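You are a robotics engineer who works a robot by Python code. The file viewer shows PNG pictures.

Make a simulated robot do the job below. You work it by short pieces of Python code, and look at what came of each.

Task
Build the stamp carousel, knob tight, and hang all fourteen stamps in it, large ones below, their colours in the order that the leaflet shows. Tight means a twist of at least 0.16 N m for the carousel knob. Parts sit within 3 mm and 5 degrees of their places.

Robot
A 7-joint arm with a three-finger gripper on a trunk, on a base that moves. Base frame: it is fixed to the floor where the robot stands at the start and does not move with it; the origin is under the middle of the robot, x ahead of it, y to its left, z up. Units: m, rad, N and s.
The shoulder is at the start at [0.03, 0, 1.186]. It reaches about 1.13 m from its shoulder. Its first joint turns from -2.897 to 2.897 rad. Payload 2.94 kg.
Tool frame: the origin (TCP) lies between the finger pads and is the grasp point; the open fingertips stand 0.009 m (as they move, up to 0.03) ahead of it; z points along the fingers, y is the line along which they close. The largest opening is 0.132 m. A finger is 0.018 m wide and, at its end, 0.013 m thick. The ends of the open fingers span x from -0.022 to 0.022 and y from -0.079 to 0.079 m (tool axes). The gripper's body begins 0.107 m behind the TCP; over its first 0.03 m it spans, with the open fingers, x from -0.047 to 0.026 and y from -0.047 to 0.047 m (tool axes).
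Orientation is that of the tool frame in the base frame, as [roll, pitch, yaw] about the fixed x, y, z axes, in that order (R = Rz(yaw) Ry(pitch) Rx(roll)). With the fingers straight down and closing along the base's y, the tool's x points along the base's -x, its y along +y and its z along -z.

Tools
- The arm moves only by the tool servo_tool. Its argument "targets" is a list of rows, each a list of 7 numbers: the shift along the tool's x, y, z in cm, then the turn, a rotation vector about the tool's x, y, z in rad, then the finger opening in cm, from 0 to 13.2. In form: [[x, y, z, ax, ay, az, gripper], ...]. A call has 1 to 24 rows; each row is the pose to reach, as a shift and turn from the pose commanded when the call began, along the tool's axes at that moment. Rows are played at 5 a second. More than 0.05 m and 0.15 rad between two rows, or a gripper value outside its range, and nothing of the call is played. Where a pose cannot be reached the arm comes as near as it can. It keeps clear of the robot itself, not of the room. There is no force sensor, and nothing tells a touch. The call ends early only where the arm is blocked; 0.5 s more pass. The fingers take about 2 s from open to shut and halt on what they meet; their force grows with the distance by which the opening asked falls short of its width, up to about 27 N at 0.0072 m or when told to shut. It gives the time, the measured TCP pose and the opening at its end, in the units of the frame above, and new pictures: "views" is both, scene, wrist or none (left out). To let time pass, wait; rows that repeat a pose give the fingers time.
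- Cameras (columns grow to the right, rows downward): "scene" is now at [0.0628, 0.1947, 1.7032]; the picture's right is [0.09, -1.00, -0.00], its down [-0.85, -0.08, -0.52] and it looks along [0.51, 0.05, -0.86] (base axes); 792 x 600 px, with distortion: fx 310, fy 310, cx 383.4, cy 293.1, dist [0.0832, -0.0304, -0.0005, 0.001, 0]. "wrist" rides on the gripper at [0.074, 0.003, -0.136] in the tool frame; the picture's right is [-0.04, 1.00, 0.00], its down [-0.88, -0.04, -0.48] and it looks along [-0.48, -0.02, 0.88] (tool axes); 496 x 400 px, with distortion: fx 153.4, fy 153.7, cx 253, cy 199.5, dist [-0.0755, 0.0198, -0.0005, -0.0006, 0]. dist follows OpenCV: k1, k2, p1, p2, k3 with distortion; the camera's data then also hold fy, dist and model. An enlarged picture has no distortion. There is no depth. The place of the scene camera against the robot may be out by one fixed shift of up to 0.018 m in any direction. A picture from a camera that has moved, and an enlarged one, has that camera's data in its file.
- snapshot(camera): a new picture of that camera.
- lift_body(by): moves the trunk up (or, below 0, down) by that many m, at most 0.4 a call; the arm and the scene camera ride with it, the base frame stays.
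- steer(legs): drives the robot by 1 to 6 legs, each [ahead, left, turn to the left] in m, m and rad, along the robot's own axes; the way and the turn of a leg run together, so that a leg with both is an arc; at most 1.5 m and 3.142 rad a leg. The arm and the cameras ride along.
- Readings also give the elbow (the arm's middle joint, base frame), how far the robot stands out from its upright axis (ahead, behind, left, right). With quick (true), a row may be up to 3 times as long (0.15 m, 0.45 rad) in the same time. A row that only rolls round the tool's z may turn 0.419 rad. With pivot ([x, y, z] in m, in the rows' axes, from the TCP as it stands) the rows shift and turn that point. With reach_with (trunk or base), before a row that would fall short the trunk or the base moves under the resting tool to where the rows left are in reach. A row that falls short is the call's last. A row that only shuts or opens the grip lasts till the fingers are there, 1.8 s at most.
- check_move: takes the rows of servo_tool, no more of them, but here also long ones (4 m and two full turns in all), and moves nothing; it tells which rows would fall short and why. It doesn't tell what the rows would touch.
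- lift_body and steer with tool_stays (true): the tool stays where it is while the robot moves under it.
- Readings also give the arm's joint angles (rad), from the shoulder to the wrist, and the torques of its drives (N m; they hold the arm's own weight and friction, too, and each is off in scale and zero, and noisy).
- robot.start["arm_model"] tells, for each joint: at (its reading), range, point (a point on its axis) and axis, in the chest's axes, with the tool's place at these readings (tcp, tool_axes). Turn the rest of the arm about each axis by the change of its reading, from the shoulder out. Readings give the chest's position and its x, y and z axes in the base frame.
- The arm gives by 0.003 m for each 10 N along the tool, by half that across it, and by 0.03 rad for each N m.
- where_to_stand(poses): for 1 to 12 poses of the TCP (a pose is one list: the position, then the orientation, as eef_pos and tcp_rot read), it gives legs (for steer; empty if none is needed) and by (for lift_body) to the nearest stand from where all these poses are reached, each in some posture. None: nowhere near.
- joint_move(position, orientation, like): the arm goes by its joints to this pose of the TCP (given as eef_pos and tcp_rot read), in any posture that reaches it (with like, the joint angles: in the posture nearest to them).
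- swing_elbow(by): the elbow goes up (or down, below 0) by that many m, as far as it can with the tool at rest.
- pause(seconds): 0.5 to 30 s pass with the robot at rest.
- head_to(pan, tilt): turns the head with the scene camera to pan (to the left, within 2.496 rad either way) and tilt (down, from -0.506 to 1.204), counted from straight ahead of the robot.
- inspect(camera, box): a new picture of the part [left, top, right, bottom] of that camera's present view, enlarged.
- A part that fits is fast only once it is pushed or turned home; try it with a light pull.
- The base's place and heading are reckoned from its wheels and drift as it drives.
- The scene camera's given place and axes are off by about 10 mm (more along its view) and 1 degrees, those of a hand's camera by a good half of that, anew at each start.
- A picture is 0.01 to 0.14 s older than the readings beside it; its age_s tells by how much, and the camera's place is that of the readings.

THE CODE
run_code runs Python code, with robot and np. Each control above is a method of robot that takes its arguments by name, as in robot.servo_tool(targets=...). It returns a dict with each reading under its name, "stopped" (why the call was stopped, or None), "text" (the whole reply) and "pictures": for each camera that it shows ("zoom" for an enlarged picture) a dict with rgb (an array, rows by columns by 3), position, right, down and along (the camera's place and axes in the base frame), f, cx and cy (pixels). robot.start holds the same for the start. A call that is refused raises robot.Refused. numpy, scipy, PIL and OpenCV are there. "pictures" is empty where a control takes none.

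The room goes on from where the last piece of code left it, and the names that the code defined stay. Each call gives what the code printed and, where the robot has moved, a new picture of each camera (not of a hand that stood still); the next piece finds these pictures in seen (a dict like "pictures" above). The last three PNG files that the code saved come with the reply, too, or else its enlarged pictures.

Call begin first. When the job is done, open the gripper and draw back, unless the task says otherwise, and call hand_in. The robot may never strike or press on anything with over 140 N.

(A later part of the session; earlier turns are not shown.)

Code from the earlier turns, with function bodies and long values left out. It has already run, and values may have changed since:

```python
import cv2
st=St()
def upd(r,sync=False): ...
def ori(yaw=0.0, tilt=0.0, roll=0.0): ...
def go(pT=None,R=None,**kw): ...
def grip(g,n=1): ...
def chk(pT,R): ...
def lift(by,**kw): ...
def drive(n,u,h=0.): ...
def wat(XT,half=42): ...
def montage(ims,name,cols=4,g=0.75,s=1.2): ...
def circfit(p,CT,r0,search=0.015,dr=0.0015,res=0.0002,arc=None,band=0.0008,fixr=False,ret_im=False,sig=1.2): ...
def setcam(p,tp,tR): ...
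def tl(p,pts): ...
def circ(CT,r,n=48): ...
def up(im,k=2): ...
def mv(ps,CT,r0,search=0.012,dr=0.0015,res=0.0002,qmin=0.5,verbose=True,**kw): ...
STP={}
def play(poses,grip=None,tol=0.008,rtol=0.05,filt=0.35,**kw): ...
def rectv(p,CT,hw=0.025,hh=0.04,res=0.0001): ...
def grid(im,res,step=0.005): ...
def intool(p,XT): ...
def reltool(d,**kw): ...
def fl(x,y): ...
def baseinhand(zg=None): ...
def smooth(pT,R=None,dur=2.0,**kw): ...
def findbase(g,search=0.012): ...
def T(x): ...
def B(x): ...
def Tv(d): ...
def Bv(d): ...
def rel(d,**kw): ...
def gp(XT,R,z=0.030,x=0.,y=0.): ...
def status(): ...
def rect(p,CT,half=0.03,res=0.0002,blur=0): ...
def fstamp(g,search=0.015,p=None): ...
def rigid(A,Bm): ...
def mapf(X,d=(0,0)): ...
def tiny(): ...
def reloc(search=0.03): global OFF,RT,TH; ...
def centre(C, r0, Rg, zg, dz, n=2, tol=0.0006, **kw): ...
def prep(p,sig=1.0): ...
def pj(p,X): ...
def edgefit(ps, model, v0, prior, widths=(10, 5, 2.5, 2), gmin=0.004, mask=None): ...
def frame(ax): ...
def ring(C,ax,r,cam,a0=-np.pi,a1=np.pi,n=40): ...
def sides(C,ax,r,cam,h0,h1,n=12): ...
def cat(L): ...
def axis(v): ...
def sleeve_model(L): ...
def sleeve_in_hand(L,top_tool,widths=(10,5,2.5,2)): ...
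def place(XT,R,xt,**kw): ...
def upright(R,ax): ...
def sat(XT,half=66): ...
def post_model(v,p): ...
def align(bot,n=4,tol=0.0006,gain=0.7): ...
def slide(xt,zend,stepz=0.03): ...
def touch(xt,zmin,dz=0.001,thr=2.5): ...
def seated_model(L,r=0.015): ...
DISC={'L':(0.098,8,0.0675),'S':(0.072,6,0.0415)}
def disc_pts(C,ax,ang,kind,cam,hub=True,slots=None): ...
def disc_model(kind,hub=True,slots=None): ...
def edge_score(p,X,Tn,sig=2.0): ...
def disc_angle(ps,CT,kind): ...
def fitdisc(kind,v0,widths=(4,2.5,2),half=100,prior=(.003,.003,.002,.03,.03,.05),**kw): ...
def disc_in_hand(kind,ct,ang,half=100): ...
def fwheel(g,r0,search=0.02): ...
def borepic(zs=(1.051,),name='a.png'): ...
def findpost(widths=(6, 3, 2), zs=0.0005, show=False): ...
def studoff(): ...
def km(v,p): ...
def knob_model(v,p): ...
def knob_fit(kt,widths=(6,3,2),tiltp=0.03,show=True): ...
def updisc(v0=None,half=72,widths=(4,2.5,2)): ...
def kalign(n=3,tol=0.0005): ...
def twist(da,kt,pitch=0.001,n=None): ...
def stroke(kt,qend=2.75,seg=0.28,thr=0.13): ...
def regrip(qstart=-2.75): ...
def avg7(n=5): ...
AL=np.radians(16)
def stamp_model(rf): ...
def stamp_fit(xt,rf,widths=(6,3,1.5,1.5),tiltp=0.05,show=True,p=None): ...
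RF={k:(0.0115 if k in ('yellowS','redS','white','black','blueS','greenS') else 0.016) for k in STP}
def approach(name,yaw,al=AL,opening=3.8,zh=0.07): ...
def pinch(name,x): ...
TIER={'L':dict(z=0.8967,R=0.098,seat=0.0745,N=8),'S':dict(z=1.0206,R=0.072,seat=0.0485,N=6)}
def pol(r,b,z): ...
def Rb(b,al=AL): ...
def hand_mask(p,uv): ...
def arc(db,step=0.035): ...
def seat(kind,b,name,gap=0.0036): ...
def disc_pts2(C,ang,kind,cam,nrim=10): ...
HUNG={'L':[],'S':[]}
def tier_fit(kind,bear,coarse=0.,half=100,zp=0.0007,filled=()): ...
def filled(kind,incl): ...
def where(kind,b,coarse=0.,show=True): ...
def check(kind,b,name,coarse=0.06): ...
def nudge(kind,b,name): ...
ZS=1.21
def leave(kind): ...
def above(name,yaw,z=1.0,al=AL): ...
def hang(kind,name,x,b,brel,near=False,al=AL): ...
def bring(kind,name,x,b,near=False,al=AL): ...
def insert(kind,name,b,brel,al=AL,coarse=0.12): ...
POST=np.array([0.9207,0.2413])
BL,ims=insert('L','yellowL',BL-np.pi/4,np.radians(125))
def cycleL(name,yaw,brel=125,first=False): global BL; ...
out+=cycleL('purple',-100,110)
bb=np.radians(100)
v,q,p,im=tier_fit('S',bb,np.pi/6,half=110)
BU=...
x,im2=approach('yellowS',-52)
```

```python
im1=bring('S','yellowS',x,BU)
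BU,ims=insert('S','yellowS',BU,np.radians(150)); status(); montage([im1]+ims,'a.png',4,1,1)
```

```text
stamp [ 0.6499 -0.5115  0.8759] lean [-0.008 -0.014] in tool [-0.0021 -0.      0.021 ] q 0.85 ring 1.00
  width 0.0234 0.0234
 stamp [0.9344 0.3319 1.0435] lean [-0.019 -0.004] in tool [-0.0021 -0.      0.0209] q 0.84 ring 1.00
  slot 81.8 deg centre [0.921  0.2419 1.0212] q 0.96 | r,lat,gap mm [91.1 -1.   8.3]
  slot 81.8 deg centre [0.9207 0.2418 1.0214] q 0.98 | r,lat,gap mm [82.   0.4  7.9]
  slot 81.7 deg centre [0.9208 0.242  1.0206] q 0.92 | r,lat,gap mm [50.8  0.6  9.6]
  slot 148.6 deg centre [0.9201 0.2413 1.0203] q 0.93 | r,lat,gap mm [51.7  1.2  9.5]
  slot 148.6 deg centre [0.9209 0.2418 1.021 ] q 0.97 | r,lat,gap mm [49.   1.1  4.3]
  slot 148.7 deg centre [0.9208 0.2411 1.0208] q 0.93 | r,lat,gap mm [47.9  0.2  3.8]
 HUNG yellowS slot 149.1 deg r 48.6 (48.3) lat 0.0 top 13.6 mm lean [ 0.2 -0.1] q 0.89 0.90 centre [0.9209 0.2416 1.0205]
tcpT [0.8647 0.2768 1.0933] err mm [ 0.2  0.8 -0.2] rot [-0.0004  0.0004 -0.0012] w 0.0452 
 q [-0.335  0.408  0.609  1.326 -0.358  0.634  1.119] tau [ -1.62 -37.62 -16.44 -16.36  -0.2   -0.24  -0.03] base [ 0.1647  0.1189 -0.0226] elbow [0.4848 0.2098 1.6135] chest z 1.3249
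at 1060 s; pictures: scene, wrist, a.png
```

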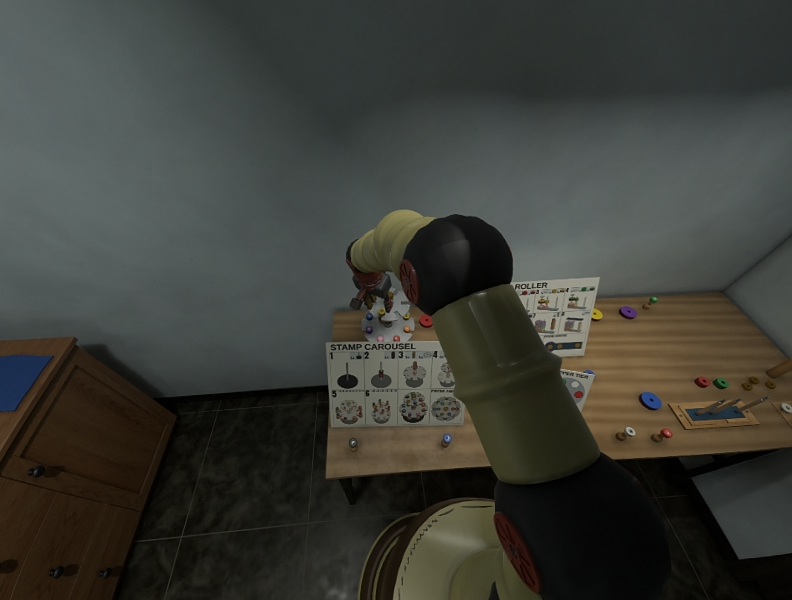

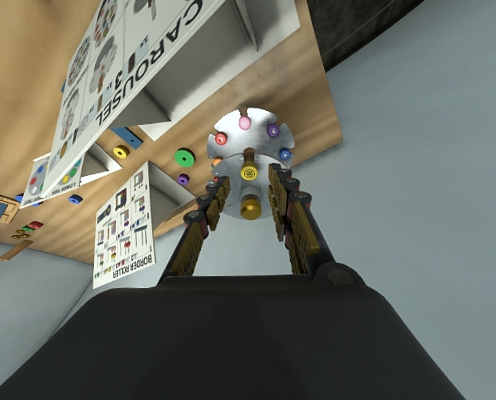

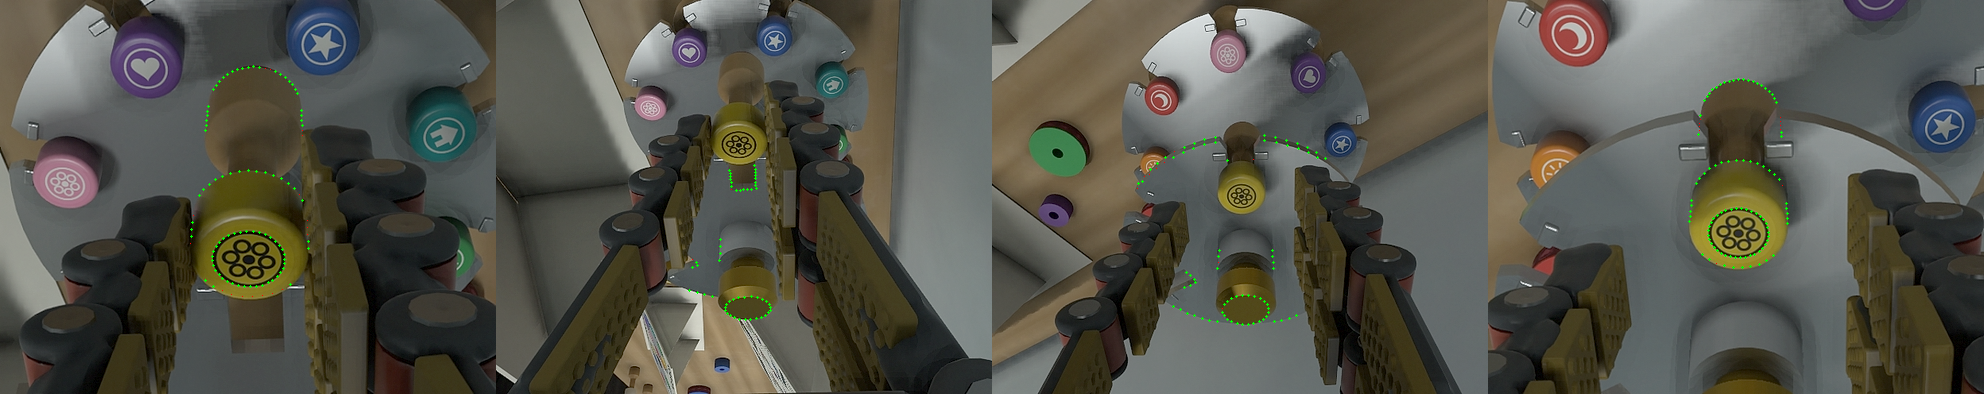

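```python
def cycleS(name,yaw,brel=150):
    global BU
    leave('S'); above(name,yaw)
    x,im=approach(name,yaw)
    im1=bring('S',name,x,BU-np.pi/3)
    BU,ims=insert('S',name,BU-np.pi/3,np.radians(brel)); return ims[1:]
out=cycleS('black',-50); montage(out,'a.png',4,1,1)
leave('S'); go([0.75,0.10,1.24],ori(0,0),grip=13.2)
drive(0.165,-0.70,0)
go([0.80,-0.72,1.10],ori(0,0)); reloc(); status()
go([0.99,-0.82,1.0],ori(0,AL),grip=3.8)
x,im=approach('greenS',0); status(); montage(out+[im],'a.png',4,1,1)
```

```text
black found [0.5379 0.367  0.8597] d [ 1.8 -1. ] q 1.00
  off mm [-1.1  1.   1. ] top z 0.8599 q 0.87
  off mm [-0.7  0.1  0.4] top z 0.8598 q 0.87
 stamp [0.5376 0.3668 0.8753] lean [-0.008 -0.011] in tool [-0.0014  0.      0.0204] q 0.92 ring 1.00
  width 0.0234 0.0234
 stamp [0.9225 0.3323 1.0435] lean [-0.007 -0.004] in tool [-0.0016  0.      0.0207] q 0.84 ring 1.00
  slot 89.0 deg centre [0.9205 0.2413 1.0203] q 0.93 | r,lat,gap mm [91.2 -0.5  9.2]
  slot 89.0 deg centre [0.9204 0.2418 1.0208] q 0.93 | r,lat,gap mm [82.2 -0.1  8.5]
  slot 89.2 deg centre [0.9205 0.2417 1.0205] q 0.92 | r,lat,gap mm [50.4  0.2  9.9]
  slot 150.3 deg centre [0.9205 0.2415 1.0207] q 0.93 | r,lat,gap mm [50.1  0.9  8.7]
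  slot 150.3 deg centre [0.9206 0.2418 1.0211] q 0.94 | r,lat,gap mm [48.7 -0.2  4.3]
 HUNG black slot 149.3 deg r 48.4 (48.5) lat 1.3 top 14.0 mm lean [0.1 0. ] q 0.89 0.88 centre [0.9209 0.2415 1.0213]
reloc n=6 dth -0.0008 shift [0.0005 0.005 ] res [0.2 0.5 0.2 0.3 0.2 0.1]
tcpT [ 0.8019 -0.7271  1.1009] err mm [ 0.7 -0.7  0.3] rot [0.0034 0.0029 0.003 ] w 0.1315 
 q [ 0.037  0.319  0.611  1.436  0.009  0.77  -0.037] tau [ -1.59 -34.16 -16.22 -15.83   0.06   0.14   0.1 ] base [ 0.172  -0.7127  0.0122] elbow [ 0.4758 -0.7202  1.6398] chest z 1.3265
greenS found [ 1.0259 -0.8281  0.8597] d [ 0.1 -0.4] q 1.00
  off mm [-0.   0.6 -1. ] top z 0.8604 q 0.98
tcpT [ 1.0181 -0.8293  0.8781] err mm [-0.3 -0.6 -0.7] rot [-0.0002 -0.0007  0.002 ] w 0.0382 
 q [ 0.166  1.059  0.482  0.806  0.087  0.513 -0.229] tau [ -1.36 -48.95 -17.29 -16.54   0.12  -0.58   0.04] base [ 0.1721 -0.7127  0.0122] elbow [ 0.6175 -0.779   1.4051] chest z 1.3251
at 1115 s; pictures: scene, wrist, a.png
```

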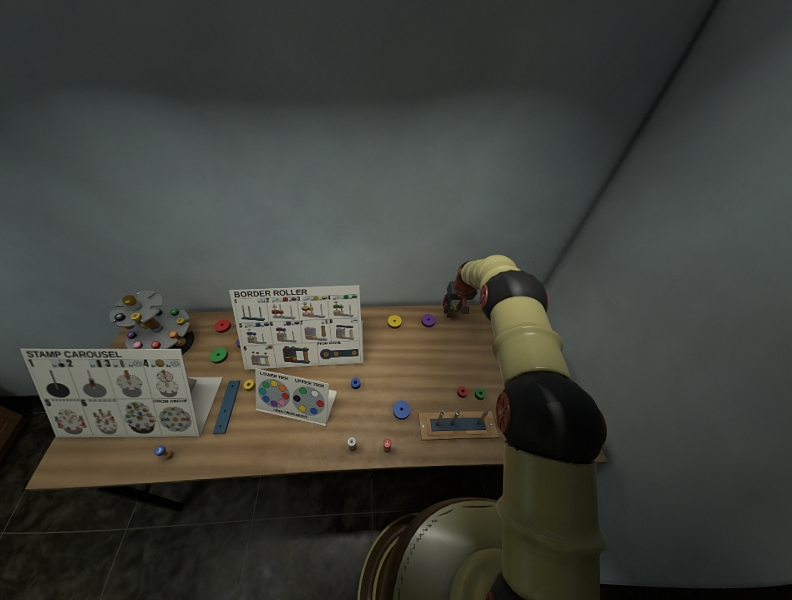

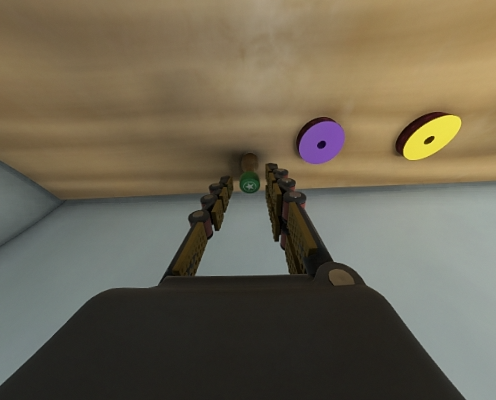

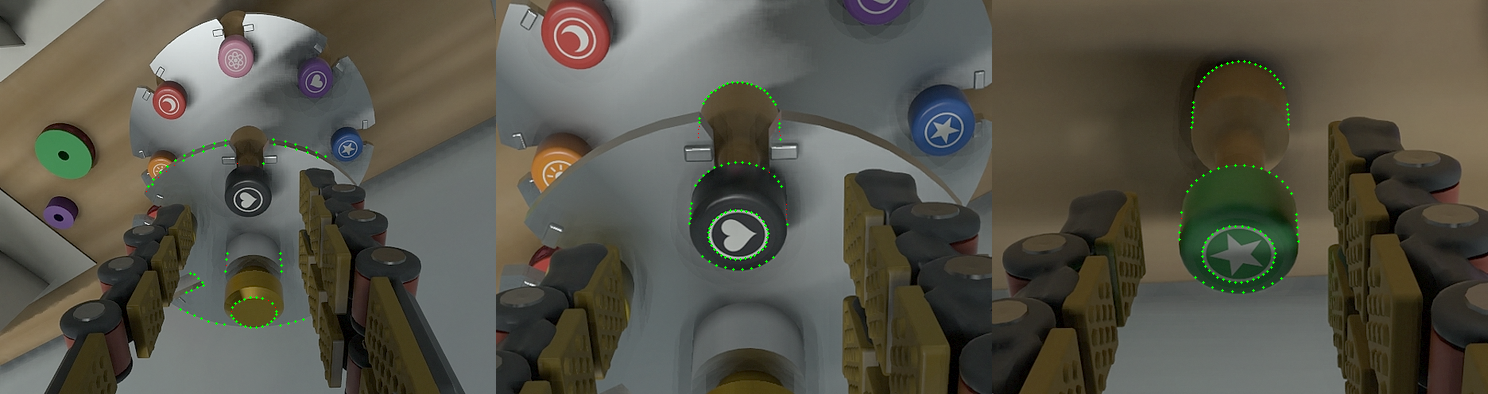

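```python
x,ax,im0=pinch('greenS',x); st.held=(x,ax,RF['greenS'])
go([0.97,-0.82,1.02]); go([0.75,-0.72,1.24],ori(0,AL))
drive(0.165,0.125,0)
go([0.93,0.10,1.20],ori(0,0)); reloc(); status()
b=BU-np.pi/3
go(pol(0.10,b,ZS),Rb(b)); go(pol(0.10,b,1.13),Rb(b))
x,ax,v,q,p,im1=stamp_fit(x,RF['greenS']); st.held=(x,ax,RF['greenS'])
o,v,q,d,t,im=where('S',b,0.1); montage([up(im)],'a.png',1,1,1)
```

```text
stamp [ 1.0252 -0.8302  0.8742] lean [ 0.004 -0.015] in tool [-0.0015 -0.0002  0.0195] q 0.88 ring 1.00
  width 0.0238 0.0238
reloc n=3 dth 0.0000 shift [ 0.005 -0.012] res [0.4 0.3 0.5]
tcpT [0.9258 0.1122 1.1993] err mm [ 0.5  0.1 -0.5] rot [ 0.0007 -0.0006 -0.0002] w 0.0238 
 q [-0.002  0.567  0.379  1.07   0.002  1.119 -0.005] tau [ -1.81 -41.26 -17.49 -19.24   0.06   0.08   0.02] base [ 0.1679  0.1128 -0.0098] elbow [0.525  0.1108 1.6151] chest z 1.3251
 stamp [0.9214 0.3351 1.1107] lean [-0.015 -0.01 ] in tool [-0.0017 -0.0002  0.02  ] q 0.81 ring 1.00
  slot 94.2 deg centre [0.9209 0.2416 1.021 ] q 0.90 | r,lat,gap mm [94.  -8.8 75.7]
at 1136 s; pictures: scene, wrist, a.png
```

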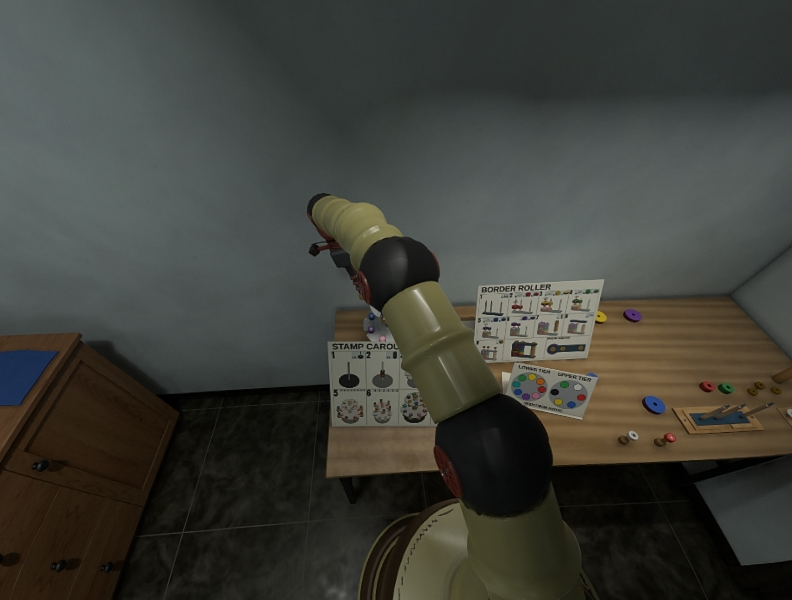

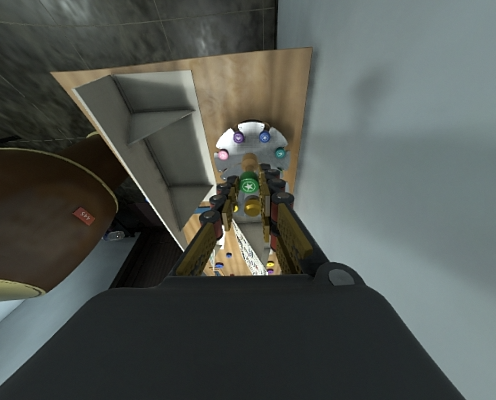

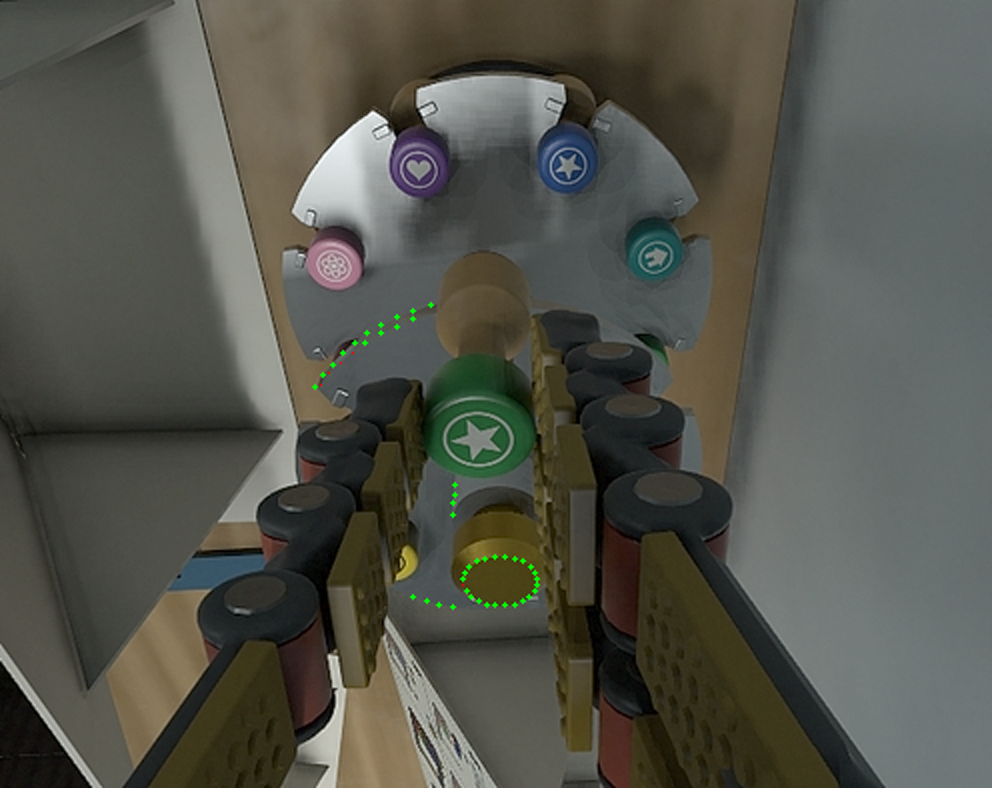

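```python
place(pol(0.0925,b,1.0206+0.0235),Rb(b),x,step=0.015)
x,ax,v,q,p,im1=stamp_fit(x,RF['greenS']); st.held=(x,ax,RF['greenS'])
BU,ims=insert('S','greenS',b,np.radians(150)); out=ims[2:]; montage(out,'a.png',4,1,1)
out+=cycleS('white',-50)[1:]; montage(out,'a.png',4,1,1)
out+=cycleS('redS',-60); montage(out,'a.png',4,1,1)
```

```text
stamp [0.9226 0.3335 1.044 ] lean [-0.017 -0.009] in tool [-0.0018 -0.0003  0.0201] q 0.88 ring 1.00
  slot 89.3 deg centre [0.9216 0.2413 1.0205] q 0.92 | r,lat,gap mm [92.4 -0.4  9.5]
  slot 89.3 deg centre [0.9213 0.2416 1.02  ] q 0.93 | r,lat,gap mm [82.6  0.3  8.9]
  slot 89.2 deg centre [0.9207 0.2422 1.0207] q 0.93 | r,lat,gap mm [49.2  0.1  8.5]
  slot 150.3 deg centre [0.9213 0.2422 1.0211] q 0.94 | r,lat,gap mm [51.4  1.1  8.5]
  slot 150.3 deg centre [0.9212 0.2416 1.0218] q 0.93 | r,lat,gap mm [48.7  0.6  4.1]
 HUNG greenS slot 150.0 deg r 49.9 (49.7) lat 0.3 top 13.8 mm lean [ 0.1 -0.1] q 0.88 0.90 centre [0.921  0.2424 1.0207]
 nudging
 HUNG greenS slot 150.5 deg r 50.0 (49.3) lat 0.0 top 13.2 mm lean [ 0.2 -0.1] q 0.95 0.82 centre [0.9208 0.2419 1.0216]
 HUNG greenS slot 150.6 deg r 50.0 (49.5) lat -0.0 top 13.4 mm lean [ 0.1 -0.1] q 0.93 0.83 centre [0.9208 0.2419 1.0216]
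 w 0.0237
 stamp [0.8775 0.2662 1.0352] lean [ 0.001 -0.001] in tool [-0.0006  0.      0.0245] q 0.76 ring 1.00
  slot 147.8 deg centre [0.9204 0.2414 1.0215] q 0.92 | r,lat,gap mm [49.6  1.9 -0.3]
  slot 146.5 deg centre [0.9215 0.2417 1.0211] q 0.93 | r,lat,gap mm [49.2  2.6  1.8]
  slot 146.7 deg centre [0.9213 0.242  1.0214] q 0.94 | r,lat,gap mm [48.4  1.7  0.9]
  slot 146.0 deg centre [0.9208 0.2417 1.0209] q 0.93 | r,lat,gap mm [47.5  1.6  1.1]
 HUNG greenS slot 149.7 deg r 48.1 (47.9) lat -1.5 top 13.6 mm lean [ 0.1 -0.1] q 0.91 0.88 centre [0.921  0.2417 1.0207]
white found [ 0.5384 -0.4486  0.8597] d [0.3 0.4] q 1.00
  off mm [-0.3  0.1  0.6] top z 0.8595 q 0.88
 stamp [ 0.5388 -0.4484  0.873 ] lean [ 0.    -0.005] in tool [-0.002   0.      0.0215] q 0.88 ring 1.00
  width 0.023 0.023
 stamp [0.9222 0.3341 1.0447] lean [-0.007 -0.008] in tool [-0.0019  0.      0.0212] q 0.85 ring 1.00
  slot 89.8 deg centre [0.9204 0.2425 1.0206] q 0.94 | r,lat,gap mm [91.8 -1.7 10.1]
  slot 89.8 deg centre [0.921  0.2417 1.021 ] q 0.93 | r,lat,gap mm [82.8  0.7  7.9]
  slot 89.3 deg centre [0.9209 0.2418 1.0212] q 0.92 | r,lat,gap mm [51.   0.8  9.4]
  slot 150.0 deg centre [0.9215 0.242  1.0208] q 0.93 | r,lat,gap mm [51.2  0.8 10.1]
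  slot 150.0 deg centre [0.9212 0.2413 1.0213] q 0.97 | r,lat,gap mm [49.   0.7  3.6]
  slot 150.0 deg centre [0.9212 0.2412 1.0213] q 0.97 | r,lat,gap mm [49.   0.4  3.6]
  slot 149.0 deg centre [0.9203 0.2416 1.021 ] q 0.93 | r,lat,gap mm [48.1  0.6  3.8]
 HUNG white slot 149.7 deg r 48.0 (47.5) lat 0.5 top 13.3 mm lean [0.1 0. ] q 0.89 0.83 centre [0.9209 0.2416 1.021 ]
redS found [ 0.5307 -0.5528  0.8597] d [-0.   0.5] q 1.00
  off mm [-0.1 -0.2 -1. ] top z 0.8598 q 0.90
 stamp [ 0.5305 -0.552   0.8744] lean [-0.001 -0.004] in tool [-0.0018 -0.0001  0.0196] q 0.83 ring 1.00
  width 0.0235 0.0235
 stamp [0.9201 0.3338 1.0445] lean [-0.006 -0.006] in tool [-0.002  -0.0001  0.02  ] q 0.88 ring 1.00
  slot 89.9 deg centre [0.9218 0.2418 1.0208] q 0.98 | r,lat,gap mm [92.1  1.7  9.7]
  slot 89.8 deg centre [0.9216 0.2415 1.02  ] q 0.93 | r,lat,gap mm [82.1  0.6  9.8]
  slot 89.4 deg centre [0.9208 0.242  1.0203] q 0.92 | r,lat,gap mm [49.6  0.8  8.4]
  slot 145.9 deg centre [0.9214 0.2415 1.0213] q 0.92 | r,lat,gap mm [51.9  3.8  7.8]
Traceback (most recent call last):
  File "code92", line 5, in <module>
    out+=cycleS('redS',-60); montage(out,'a.png',4,1,1)
         ~~~~~~^^^^^^^^^^^^
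  File "code90", line 6, in cycleS
    BU,ims=insert('S',name,BU-np.pi/3,np.radians(brel)); return ims[1:]
           ~~~~~~^^^^^^^^^^^^^^^^^^^^^^^^^^^^^^^^^^^^^^
  File "code82", line 24, in insert
    b,ims=seat(kind,b,name)
          ~~~~^^^^^^^^^^^^^
  File "code77", line 6, in seat
    assert abs(e[0])<0.006 and abs(e[1])<0.003
           ^^^^^^^^^^^^^^^^^^^^^^^^^^^^^^^^^^^
AssertionError
at 1249 s; pictures: scene, wrist, a.png
```

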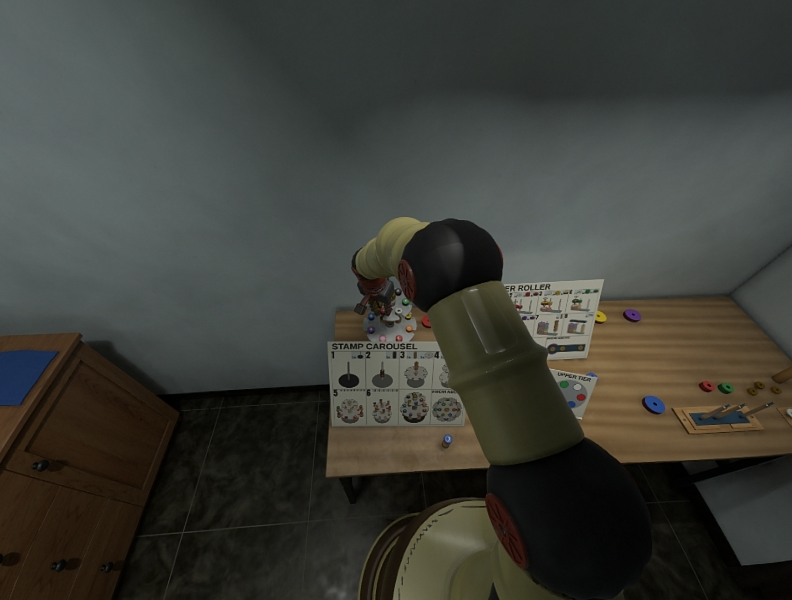

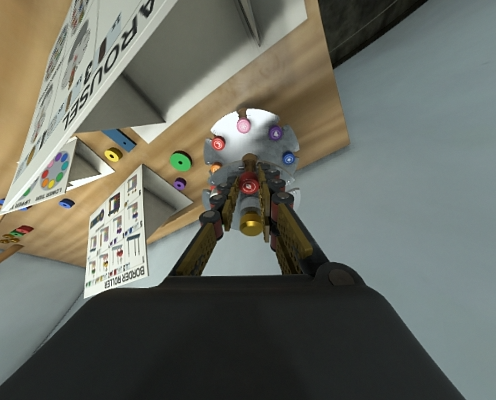

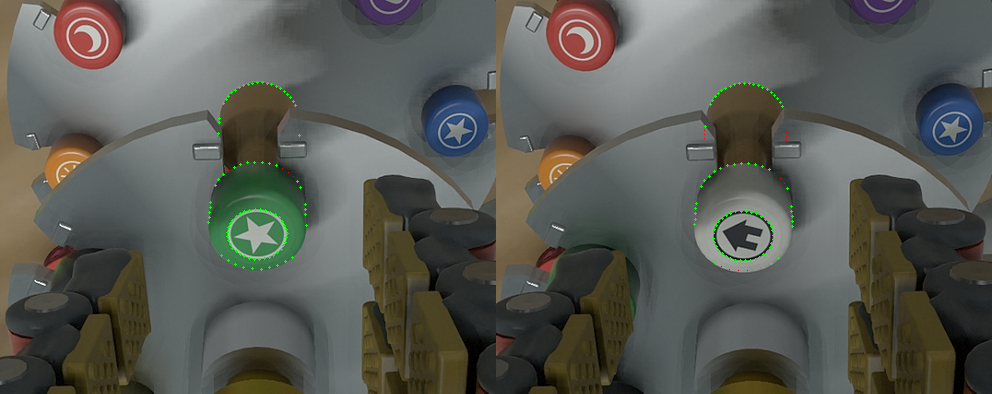

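```python
_dp2=disc_pts2
def disc_pts2(C,ang,kind,cam,nrim=10):
    X,Tn=_dp2(C,ang,kind,cam,nrim); Rr,N,Re=DISC[kind]; ax=np.array([0,0,1.]); X=list(X);Tn=list(Tn)
    for k in range(N):
        a=ang+2*np.pi*k/N; d=Bv([np.cos(a),np.sin(a),0]); t=np.cross(ax,d)
        for s in (1,-1):
            P0=C+(Rr-0.0055)*d+s*0.0065*t; P1=C+(Rr-0.0006)*d+s*0.0096*t; e=(P1-P0)/np.linalg.norm(P1-P0)
            for f in np.linspace(0.15,0.85,5 if k==0 else 2): X.append(P0+f*(P1-P0));Tn.append(e)
    return np.array(X),np.array(Tn)
def hand_mask(p,uv):
    m=np.zeros(p['rgb'].shape[:2],np.uint8); h=max(p['w'],0.024)/2
    for x0,x1,s in [(-.011,.011,-1),(-.024,.024,1)]:
        for seg in [((h-.001,.032),(h+.015,.032),(h+.023,.006),(h+.023,-.055),(h+.001,-.055)),((h+.003,-.05),(h+.023,-.05),(.045,-.105),(.022,-.105))]:
            pts=[[xx,s*yy,zz] for xx in (x0,x1) for yy,zz in seg]
            cv2.fillConvexPoly(m,cv2.convexHull(np.round(pj(p,np.array(tl(p,pts)))).astype(np.int32)),1)
    y=pj(p,np.array(tl(p,[[0.026,0,-0.107]])))[0,1]; m[max(0,int(y)-3):]=1
    if getattr(st,'held',None) is not None:
        x_,a_,rf=st.held; C=p['tp']+p['tR']@x_; A=p['tR']@a_
        pts=np.vstack([ring(C-d*A,A,r+0.001,p['position'],n=12)[0] for d,r in ((0,.012),(.014,.012))])
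        cv2.fillConvexPoly(m,cv2.convexHull(np.round(pj(p,pts)).astype(np.int32)),1)
    i=np.clip(np.round(uv).astype(int),0,[m.shape[1]-1,m.shape[0]-1]); return m[i[:,1],i[:,0]]==0
o,v,q,d,t,im=where('S',np.radians(150),0.12)
x2,ax2,vs,qs,p,im3=stamp_fit(st.held[0],RF['redS']); montage([up(im),up(im3)],'a.png',2,1,1)
```

```text
slot 148.3 deg centre [0.9215 0.2415 1.0212] q 0.88 | r,lat,gap mm [52.1  1.6  7.9]
 stamp [0.876  0.2676 1.0436] lean [-0.001 -0.002] in tool [-0.0017 -0.      0.0194] q 0.81 ring 1.00
at 1249 s; pictures: a.png
```

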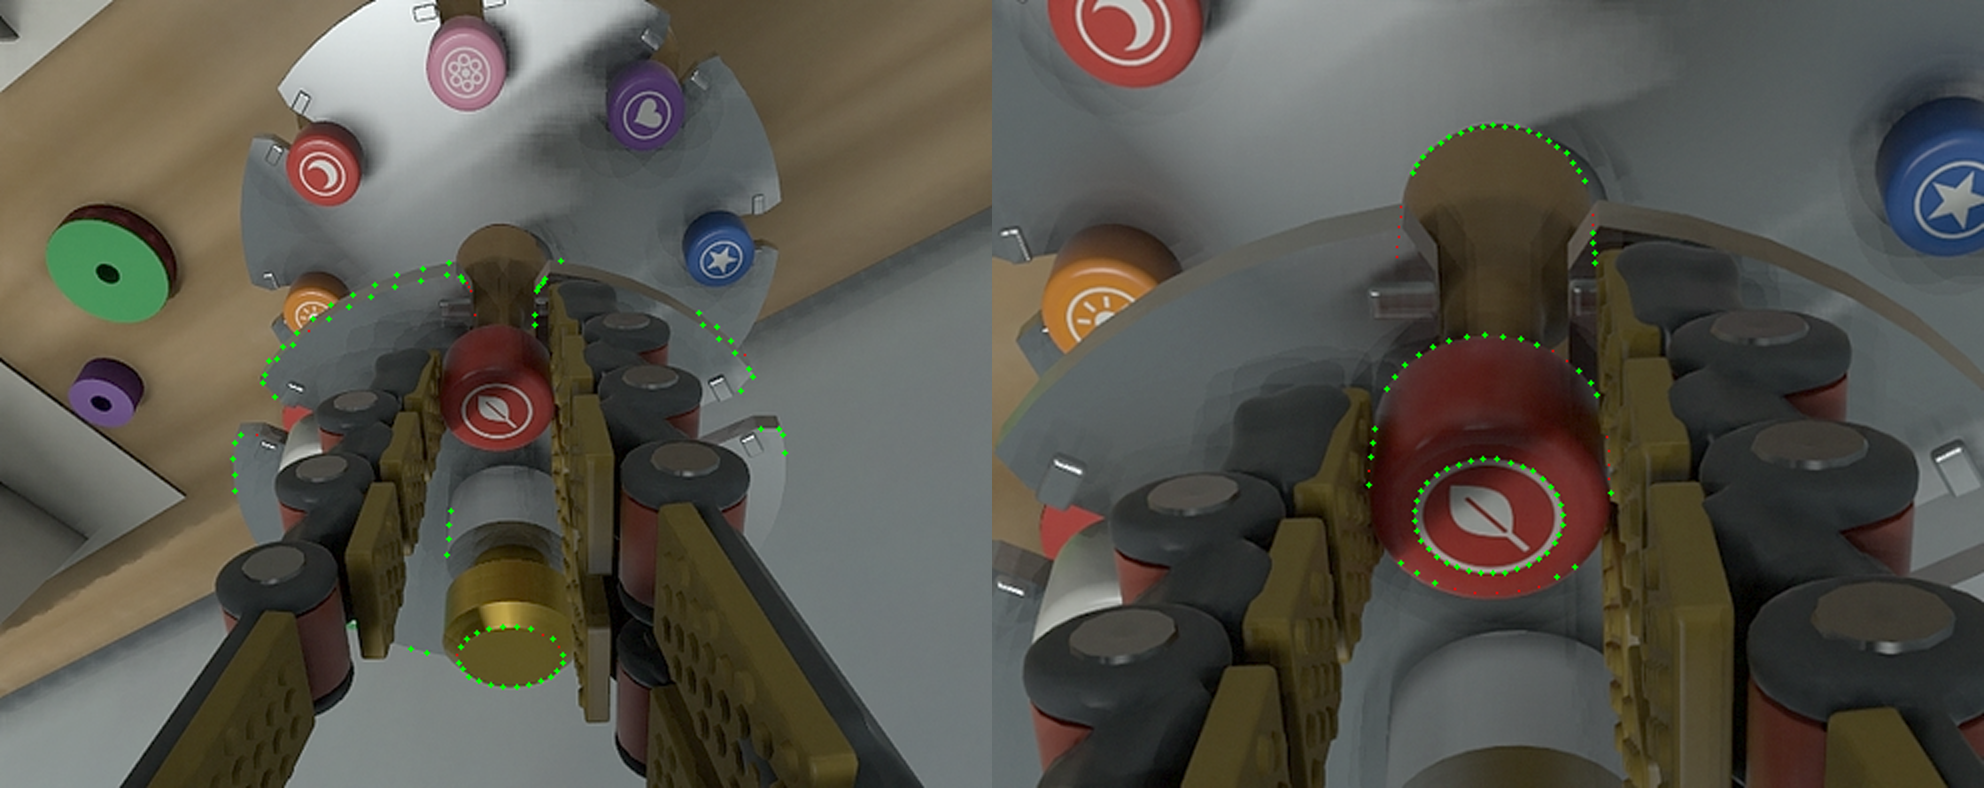

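```python
BU,ims=seat('S',v[3],'redS')
h=st.hung
if abs(h['r']-0.048)>0.0016 and abs(h['top']-0.014)<0.0015 and h['lean']<0.04: BU,ims=nudge('S',BU,'redS')
montage(ims,'a.png',4,1,1)
leave('S'); go([0.60,0.09,1.30],ori(np.radians(-80),AL)); lift(-0.09)
print(chk(STP['blueS']+[0,0.008,0.019],ori(np.radians(-80),AL)))
above('blueS',-80); x,im=approach('blueS',-80); status(); montage(ims+[im],'a.png',4,1,1)
```

```text
slot 148.2 deg centre [0.9215 0.2414 1.0212] q 0.88 | r,lat,gap mm [52.1  1.6  7.9]
  slot 149.1 deg centre [0.9221 0.2417 1.0209] q 0.90 | r,lat,gap mm [48.4  0.9  3.8]
 HUNG redS slot 149.7 deg r 48.7 (48.7) lat -0.9 top 13.9 mm lean [0.1 0. ] q 0.90 0.87 centre [0.9211 0.2411 1.0207]
every row is in reach
blueS found [0.5368 0.0878 0.8597] d [ 1.4 -1.8] q 1.00
  off mm [-0.3  0.9 -0.6] top z 0.8588 q 0.86
tcpT [0.535  0.0952 0.8774] err mm [-0.2  0.2 -1.1] rot [ 0.0017  0.0005 -0.0015] w 0.0376 
 q [-0.168 -0.187  1.278  1.791 -0.848  0.37   2.37 ] tau [ -0.92 -18.4  -12.87  -8.37  -0.18   0.33   0.09] base [ 0.1679  0.1128 -0.0098] elbow [0.3765 0.1425 1.528 ] chest z 1.2397
at 1268 s; pictures: scene, wrist, a.png
```

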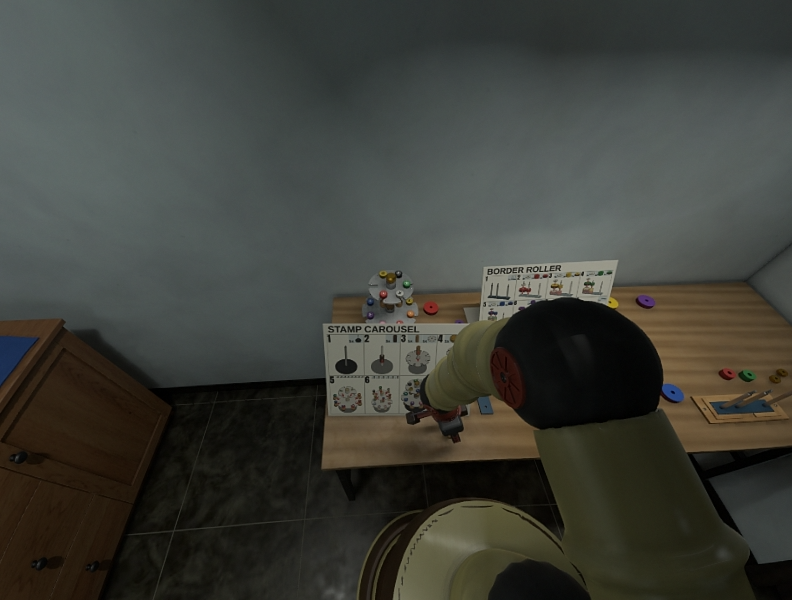

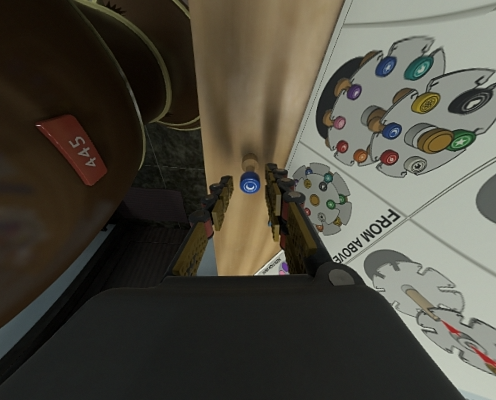

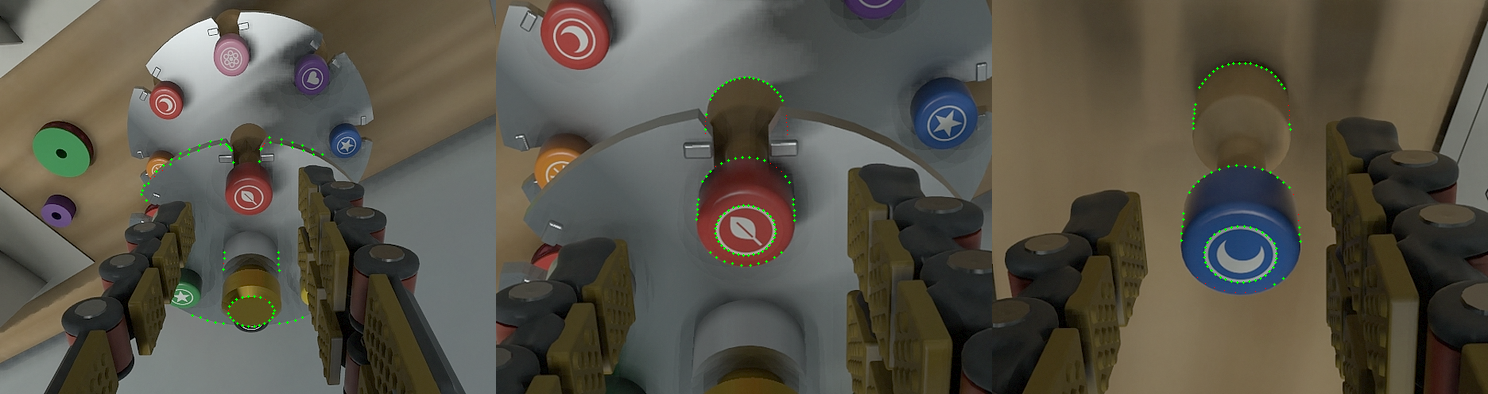

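```python
def seat(kind,b,name,gap=0.004):
    t_=TIER[kind]
    for i in range(4):
        o,v,q,d,t,im=where(kind,b,0.05 if i==0 else 0); b=v[3]; assert q>0.4
        e=np.array([t_['seat']-o[0],-np.clip(o[1],-0.0012,0.0012),gap-o[2]])
        assert abs(e[0])<0.006
        if (-0.0006<e[0]<0.0008 and -0.0012<e[2]<0.001) or i==3: break
        g=0.9 if i==0 else 0.6
        rel(g*(d*e[0]+0.6*t*e[1]+np.array([0,0,e[2]])),step=0.002)
    grip(2.85,1); st.held=None
    reltool([0,0,-0.014],step=0.004); reltool([0,0,-0.023],grip=4.5,step=0.012)
    return check(kind,b,name)
x,ax,im0=pinch('blueS',x)
c=T(st.cp); go([c[0],c[1],1.12]); lift(0.09); go([0.60,0.12,1.22])
b=BU-np.pi/3; go(pol(0.10,b,ZS),Rb(b)); place(pol(0.0945,b,1.09),Rb(b),x,step=0.035); place(pol(0.0925,b,1.0206+0.0235),Rb(b),x,step=0.015)
x,ax,v,q,p,im1=stamp_fit(x,RF['blueS']); assert q>0.5; st.held=(x,ax,RF['blueS'])
BU,ims=insert('S','blueS',b,np.radians(140.5)); montage(ims,'a.png',4,1,1)
```

```text
stamp [0.536  0.0892 0.8758] lean [-0.005 -0.003] in tool [-0.0016 -0.      0.0191] q 0.88 ring 1.00
  width 0.0233 0.0233
 stamp [0.921  0.3329 1.0433] lean [-0.007 -0.002] in tool [-0.0019 -0.0001  0.0195] q 0.88 ring 1.00
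  slot 89.6 deg centre [0.9211 0.2414 1.0214] q 0.94 | r,lat,gap mm [91.6  0.6  7.9]
  slot 89.5 deg centre [0.921  0.2416 1.0207] q 0.93 | r,lat,gap mm [82.  -0.1  9. ]
  slot 89.8 deg centre [0.9212 0.2408 1.0209] q 0.89 | r,lat,gap mm [52.3 -0.3  9.2]
  slot 139.1 deg centre [0.9211 0.2411 1.0214] q 0.88 | r,lat,gap mm [52.7  1.4  9.1]
  slot 139.8 deg centre [0.9212 0.2412 1.0206] q 0.92 | r,lat,gap mm [48.   0.5  5.3]
  slot 139.8 deg centre [0.9216 0.2414 1.0208] q 0.94 | r,lat,gap mm [47.9  0.3  4.3]
 HUNG blueS slot 139.1 deg r 48.0 (48.0) lat 0.8 top 13.9 mm lean [ 0.1 -0.1] q 0.95 0.88 centre [0.9219 0.2411 1.021 ]
at 1297 s; pictures: scene, wrist, a.png
```

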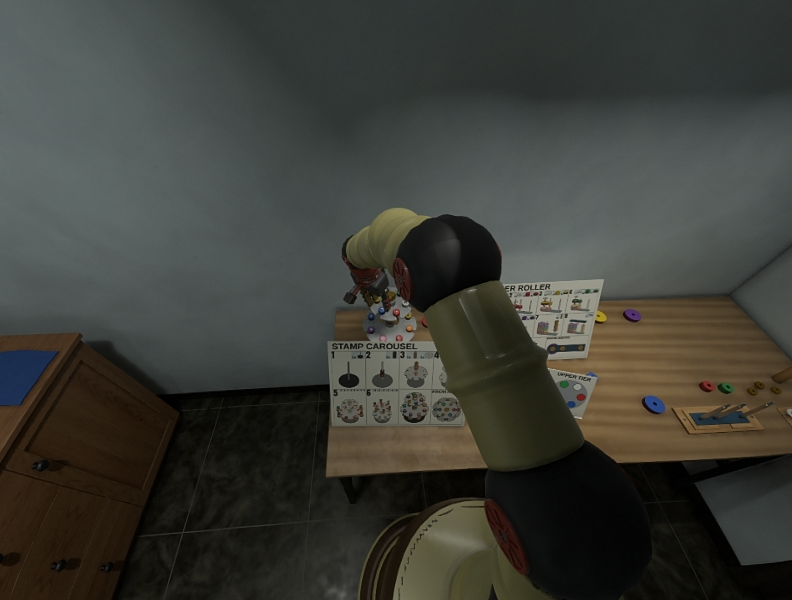

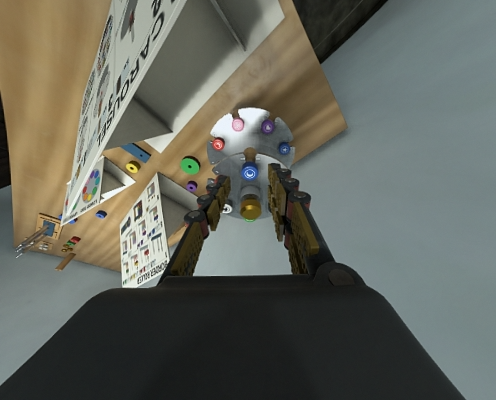

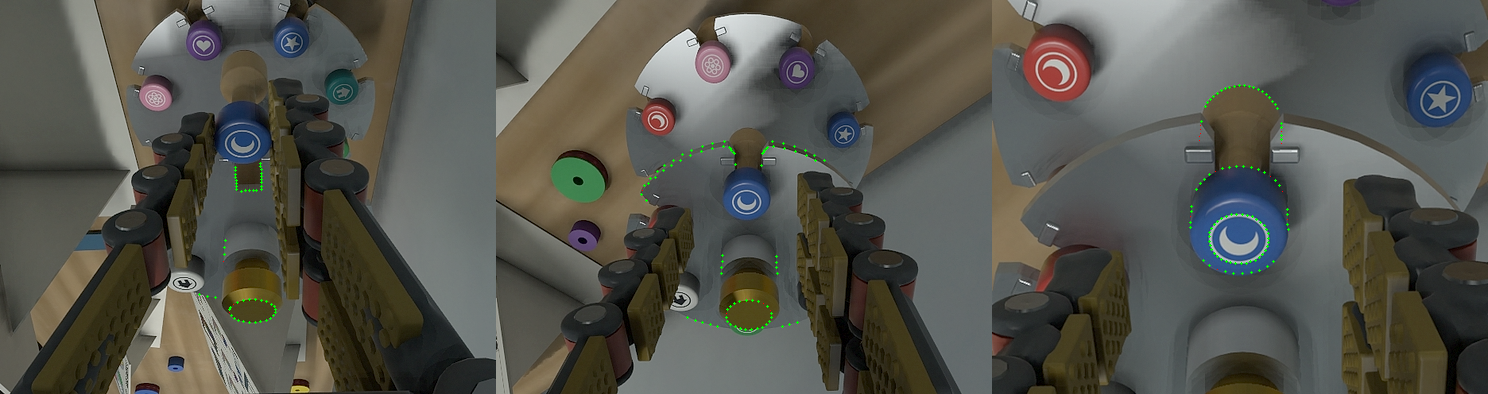

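```python
leave('S'); grip(13.2)
RES={}; pics=[]
def survey():
    out=[]
    for kind,b,names in (('L',BL,HUNG['L'][::-1]),('S',BU,HUNG['S'][::-1])):
        t_=TIER[kind]; N=t_['N']
        v,q,p,im=tier_fit(kind,b,0.05,half=90,filled=tuple(range(N)))
        s='%s ang %.1f z %.4f q %.2f:'%(kind,np.degrees(v[3]),v[2],q)
        for k,nm in enumerate(names):
            a=v[3]+2*np.pi*k/N; d=np.array([np.cos(a),np.sin(a),0]); t=np.array([-d[1],d[0],0]); top=v[:3]+t_['seat']*d+[0,0,0.014]
            p2=wat(top); setcam(p2,p['tp'],p['tR']); f=circfit(p2,top,0.00725,dr=0.0001,search=0.005,res=0.00015,band=0.0004)
            if f['q']>0.85 and q>0.6:
                e=f['C']-v[:3]; RES.setdefault(nm,[]).append((e@d*1000,e@t*1000,f['r']*1000)); s+=' '+nm
        print(s)
    pics.append(wat([*POST,0.97],70)['rgb'][::-1,::-1])
for pT,yaw in [([0.92,0.27,1.15],-90),([0.96,0.30,1.13],-115),([0.90,0.24,1.16],0),([0.92,0.21,1.15],90),([0.96,0.18,1.13],115)]:
    go(pT,ori(np.radians(yaw),0.0)); survey()
for k,v in RES.items(): v=np.array(v); print(k,len(v),'r %.1f lat %.1f ring %.2f'%tuple(np.median(v,0)),np.round(v[:,0],1))
montage(pics,'a.png',3)
```

```text
L ang 112.7 z 0.8967 q 0.70: purple blueL
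S ang 139.0 z 1.0203 q 0.96: blueS redS white greenS black yellowS
L ang 112.7 z 0.8967 q 0.65: purple teal blueL
S ang 139.0 z 1.0201 q 0.85: blueS redS white greenS black yellowS
L ang 112.5 z 0.8968 q 0.62: pink redL
S ang 138.8 z 1.0206 q 0.94: blueS redS white greenS black yellowS
L ang 112.7 z 0.8969 q 0.58:
S ang 139.1 z 1.0202 q 0.93: blueS redS white greenS black yellowS
L ang 112.5 z 0.8967 q 0.58:
S ang 138.8 z 1.0209 q 0.91: blueS redS white greenS black yellowS
purple 2 r 74.0 lat 0.9 ring 7.25 [74.  74.1]
blueL 2 r 74.2 lat -1.6 ring 7.27 [74.3 74. ]
blueS 5 r 48.3 lat 0.8 ring 7.23 [48.2 48.3 48.3 48.4 48.6]
redS 5 r 49.8 lat -0.5 ring 7.24 [49.7 49.8 49.4 49.8 49.8]
white 5 r 49.5 lat -0.6 ring 7.19 [49.9 49.8 49.3 49.5 49.3]
greenS 5 r 50.2 lat -1.6 ring 7.26 [50.6 50.4 50.2 50.  49.9]
black 5 r 49.8 lat -1.1 ring 7.26 [49.9 49.8 50.1 49.7 49.7]
yellowS 5 r 48.5 lat -0.1 ring 7.19 [48.3 48.3 48.7 48.5 48.6]
teal 1 r 73.7 lat -0.5 ring 7.26 [73.7]
pink 1 r 74.7 lat 0.1 ring 7.24 [74.7]
redL 1 r 74.0 lat 0.5 ring 7.25 [74.]
at 1314 s; pictures: scene, wrist, a.png
```

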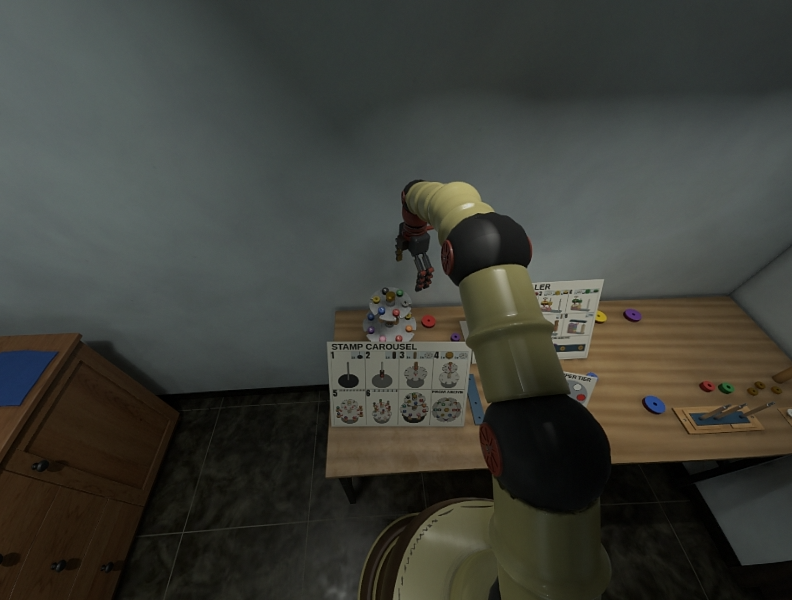

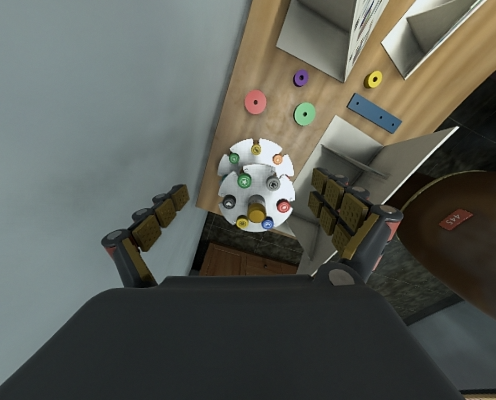

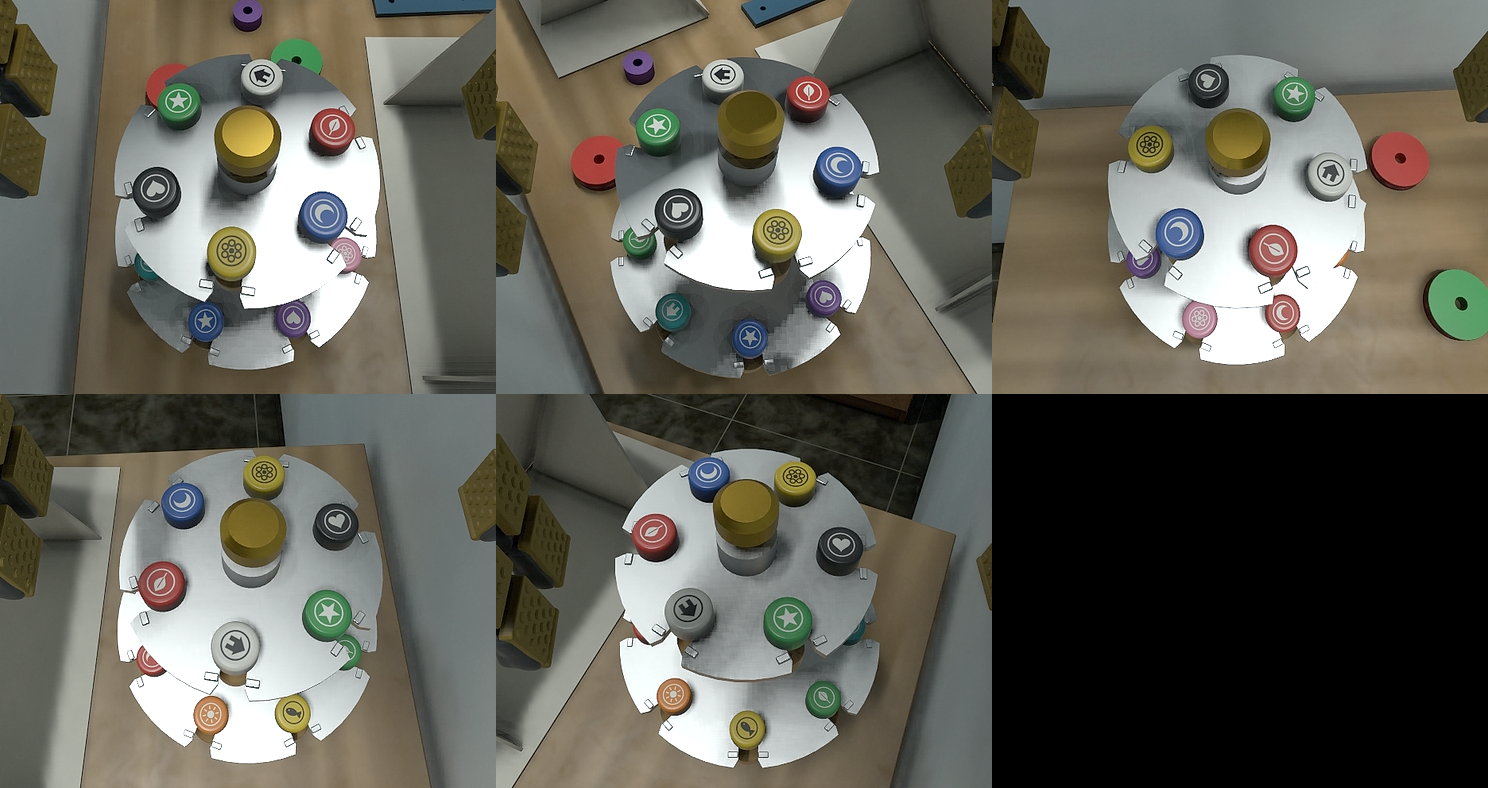

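```python
BL=np.radians(112.6); BU=np.radians(139.0)
def survey(kinds='LS'):
    for kind,b,names in (('L',BL,HUNG['L'][::-1]),('S',BU,HUNG['S'][::-1])):
        if kind not in kinds: continue
        t_=TIER[kind]; N=t_['N']
        v,q,p,im=tier_fit(kind,b,0.05,half=90,filled=tuple(range(N)))
        s='%s ang %.1f c %s q %.2f:'%(kind,np.degrees(v[3]),v[:3],q)
        for k,nm in enumerate(names):
            a=v[3]+2*np.pi*k/N; d=np.array([np.cos(a),np.sin(a),0]); t=np.array([-d[1],d[0],0]); top=v[:3]+t_['seat']*d+[0,0,0.014]
            p2=wat(top); setcam(p2,p['tp'],p['tR']); f=circfit(p2,top,0.00725,dr=0.0001,search=0.005,res=0.00015,band=0.0004)
            if f['q']>0.85 and q>0.45:
                e=f['C']-v[:3]; RES.setdefault(nm,[]).append((e@d*1000,e@t*1000,f['r']*1000)); s+=' %s %.1f/%.1f'%(nm,e@d*1000,e@t*1000)
        print(s)
survey(); upd(robot.pause(seconds=30)); survey()
go([0.90,0.16,1.14],ori(np.radians(70),0.1)); survey(); tiny()
```

```text
L ang 112.5 c [0.9224 0.2415 0.8967] q 0.61: orange 73.6/-0.1 yellowL 74.3/-0.9 greenL 74.4/-1.1
S ang 138.8 c [0.9222 0.2415 1.0209] q 0.92: blueS 48.6/0.7 redS 49.8/-0.7 white 49.3/-0.8 greenS 49.9/-1.3 black 49.7/-0.7 yellowS 48.6/0.0
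L ang 112.6 c [0.9222 0.2415 0.8967] q 0.62: orange 73.6/-0.3 yellowL 74.2/-1.0 greenL 74.4/-1.1
S ang 138.9 c [0.922  0.2415 1.0209] q 0.90: blueS 48.6/0.8 redS 49.8/-0.8 white 49.2/-0.8 greenS 49.9/-1.3 black 49.7/-0.7 yellowS 48.6/0.0
L ang 112.6 c [0.9224 0.2407 0.8969] q 0.71: pink 75.4/0.3 redL 74.4/0.1 orange 73.4/-0.0 yellowL 74.2/-0.7
S ang 138.9 c [0.9225 0.2408 1.021 ] q 0.93: blueS 48.5/0.7 redS 49.6/-0.8 white 49.2/-0.7 greenS 49.8/-1.1 black 50.0/-0.8 yellowS 48.7/-0.1
at 1346 s; pictures: scene, wrist, a.png
```

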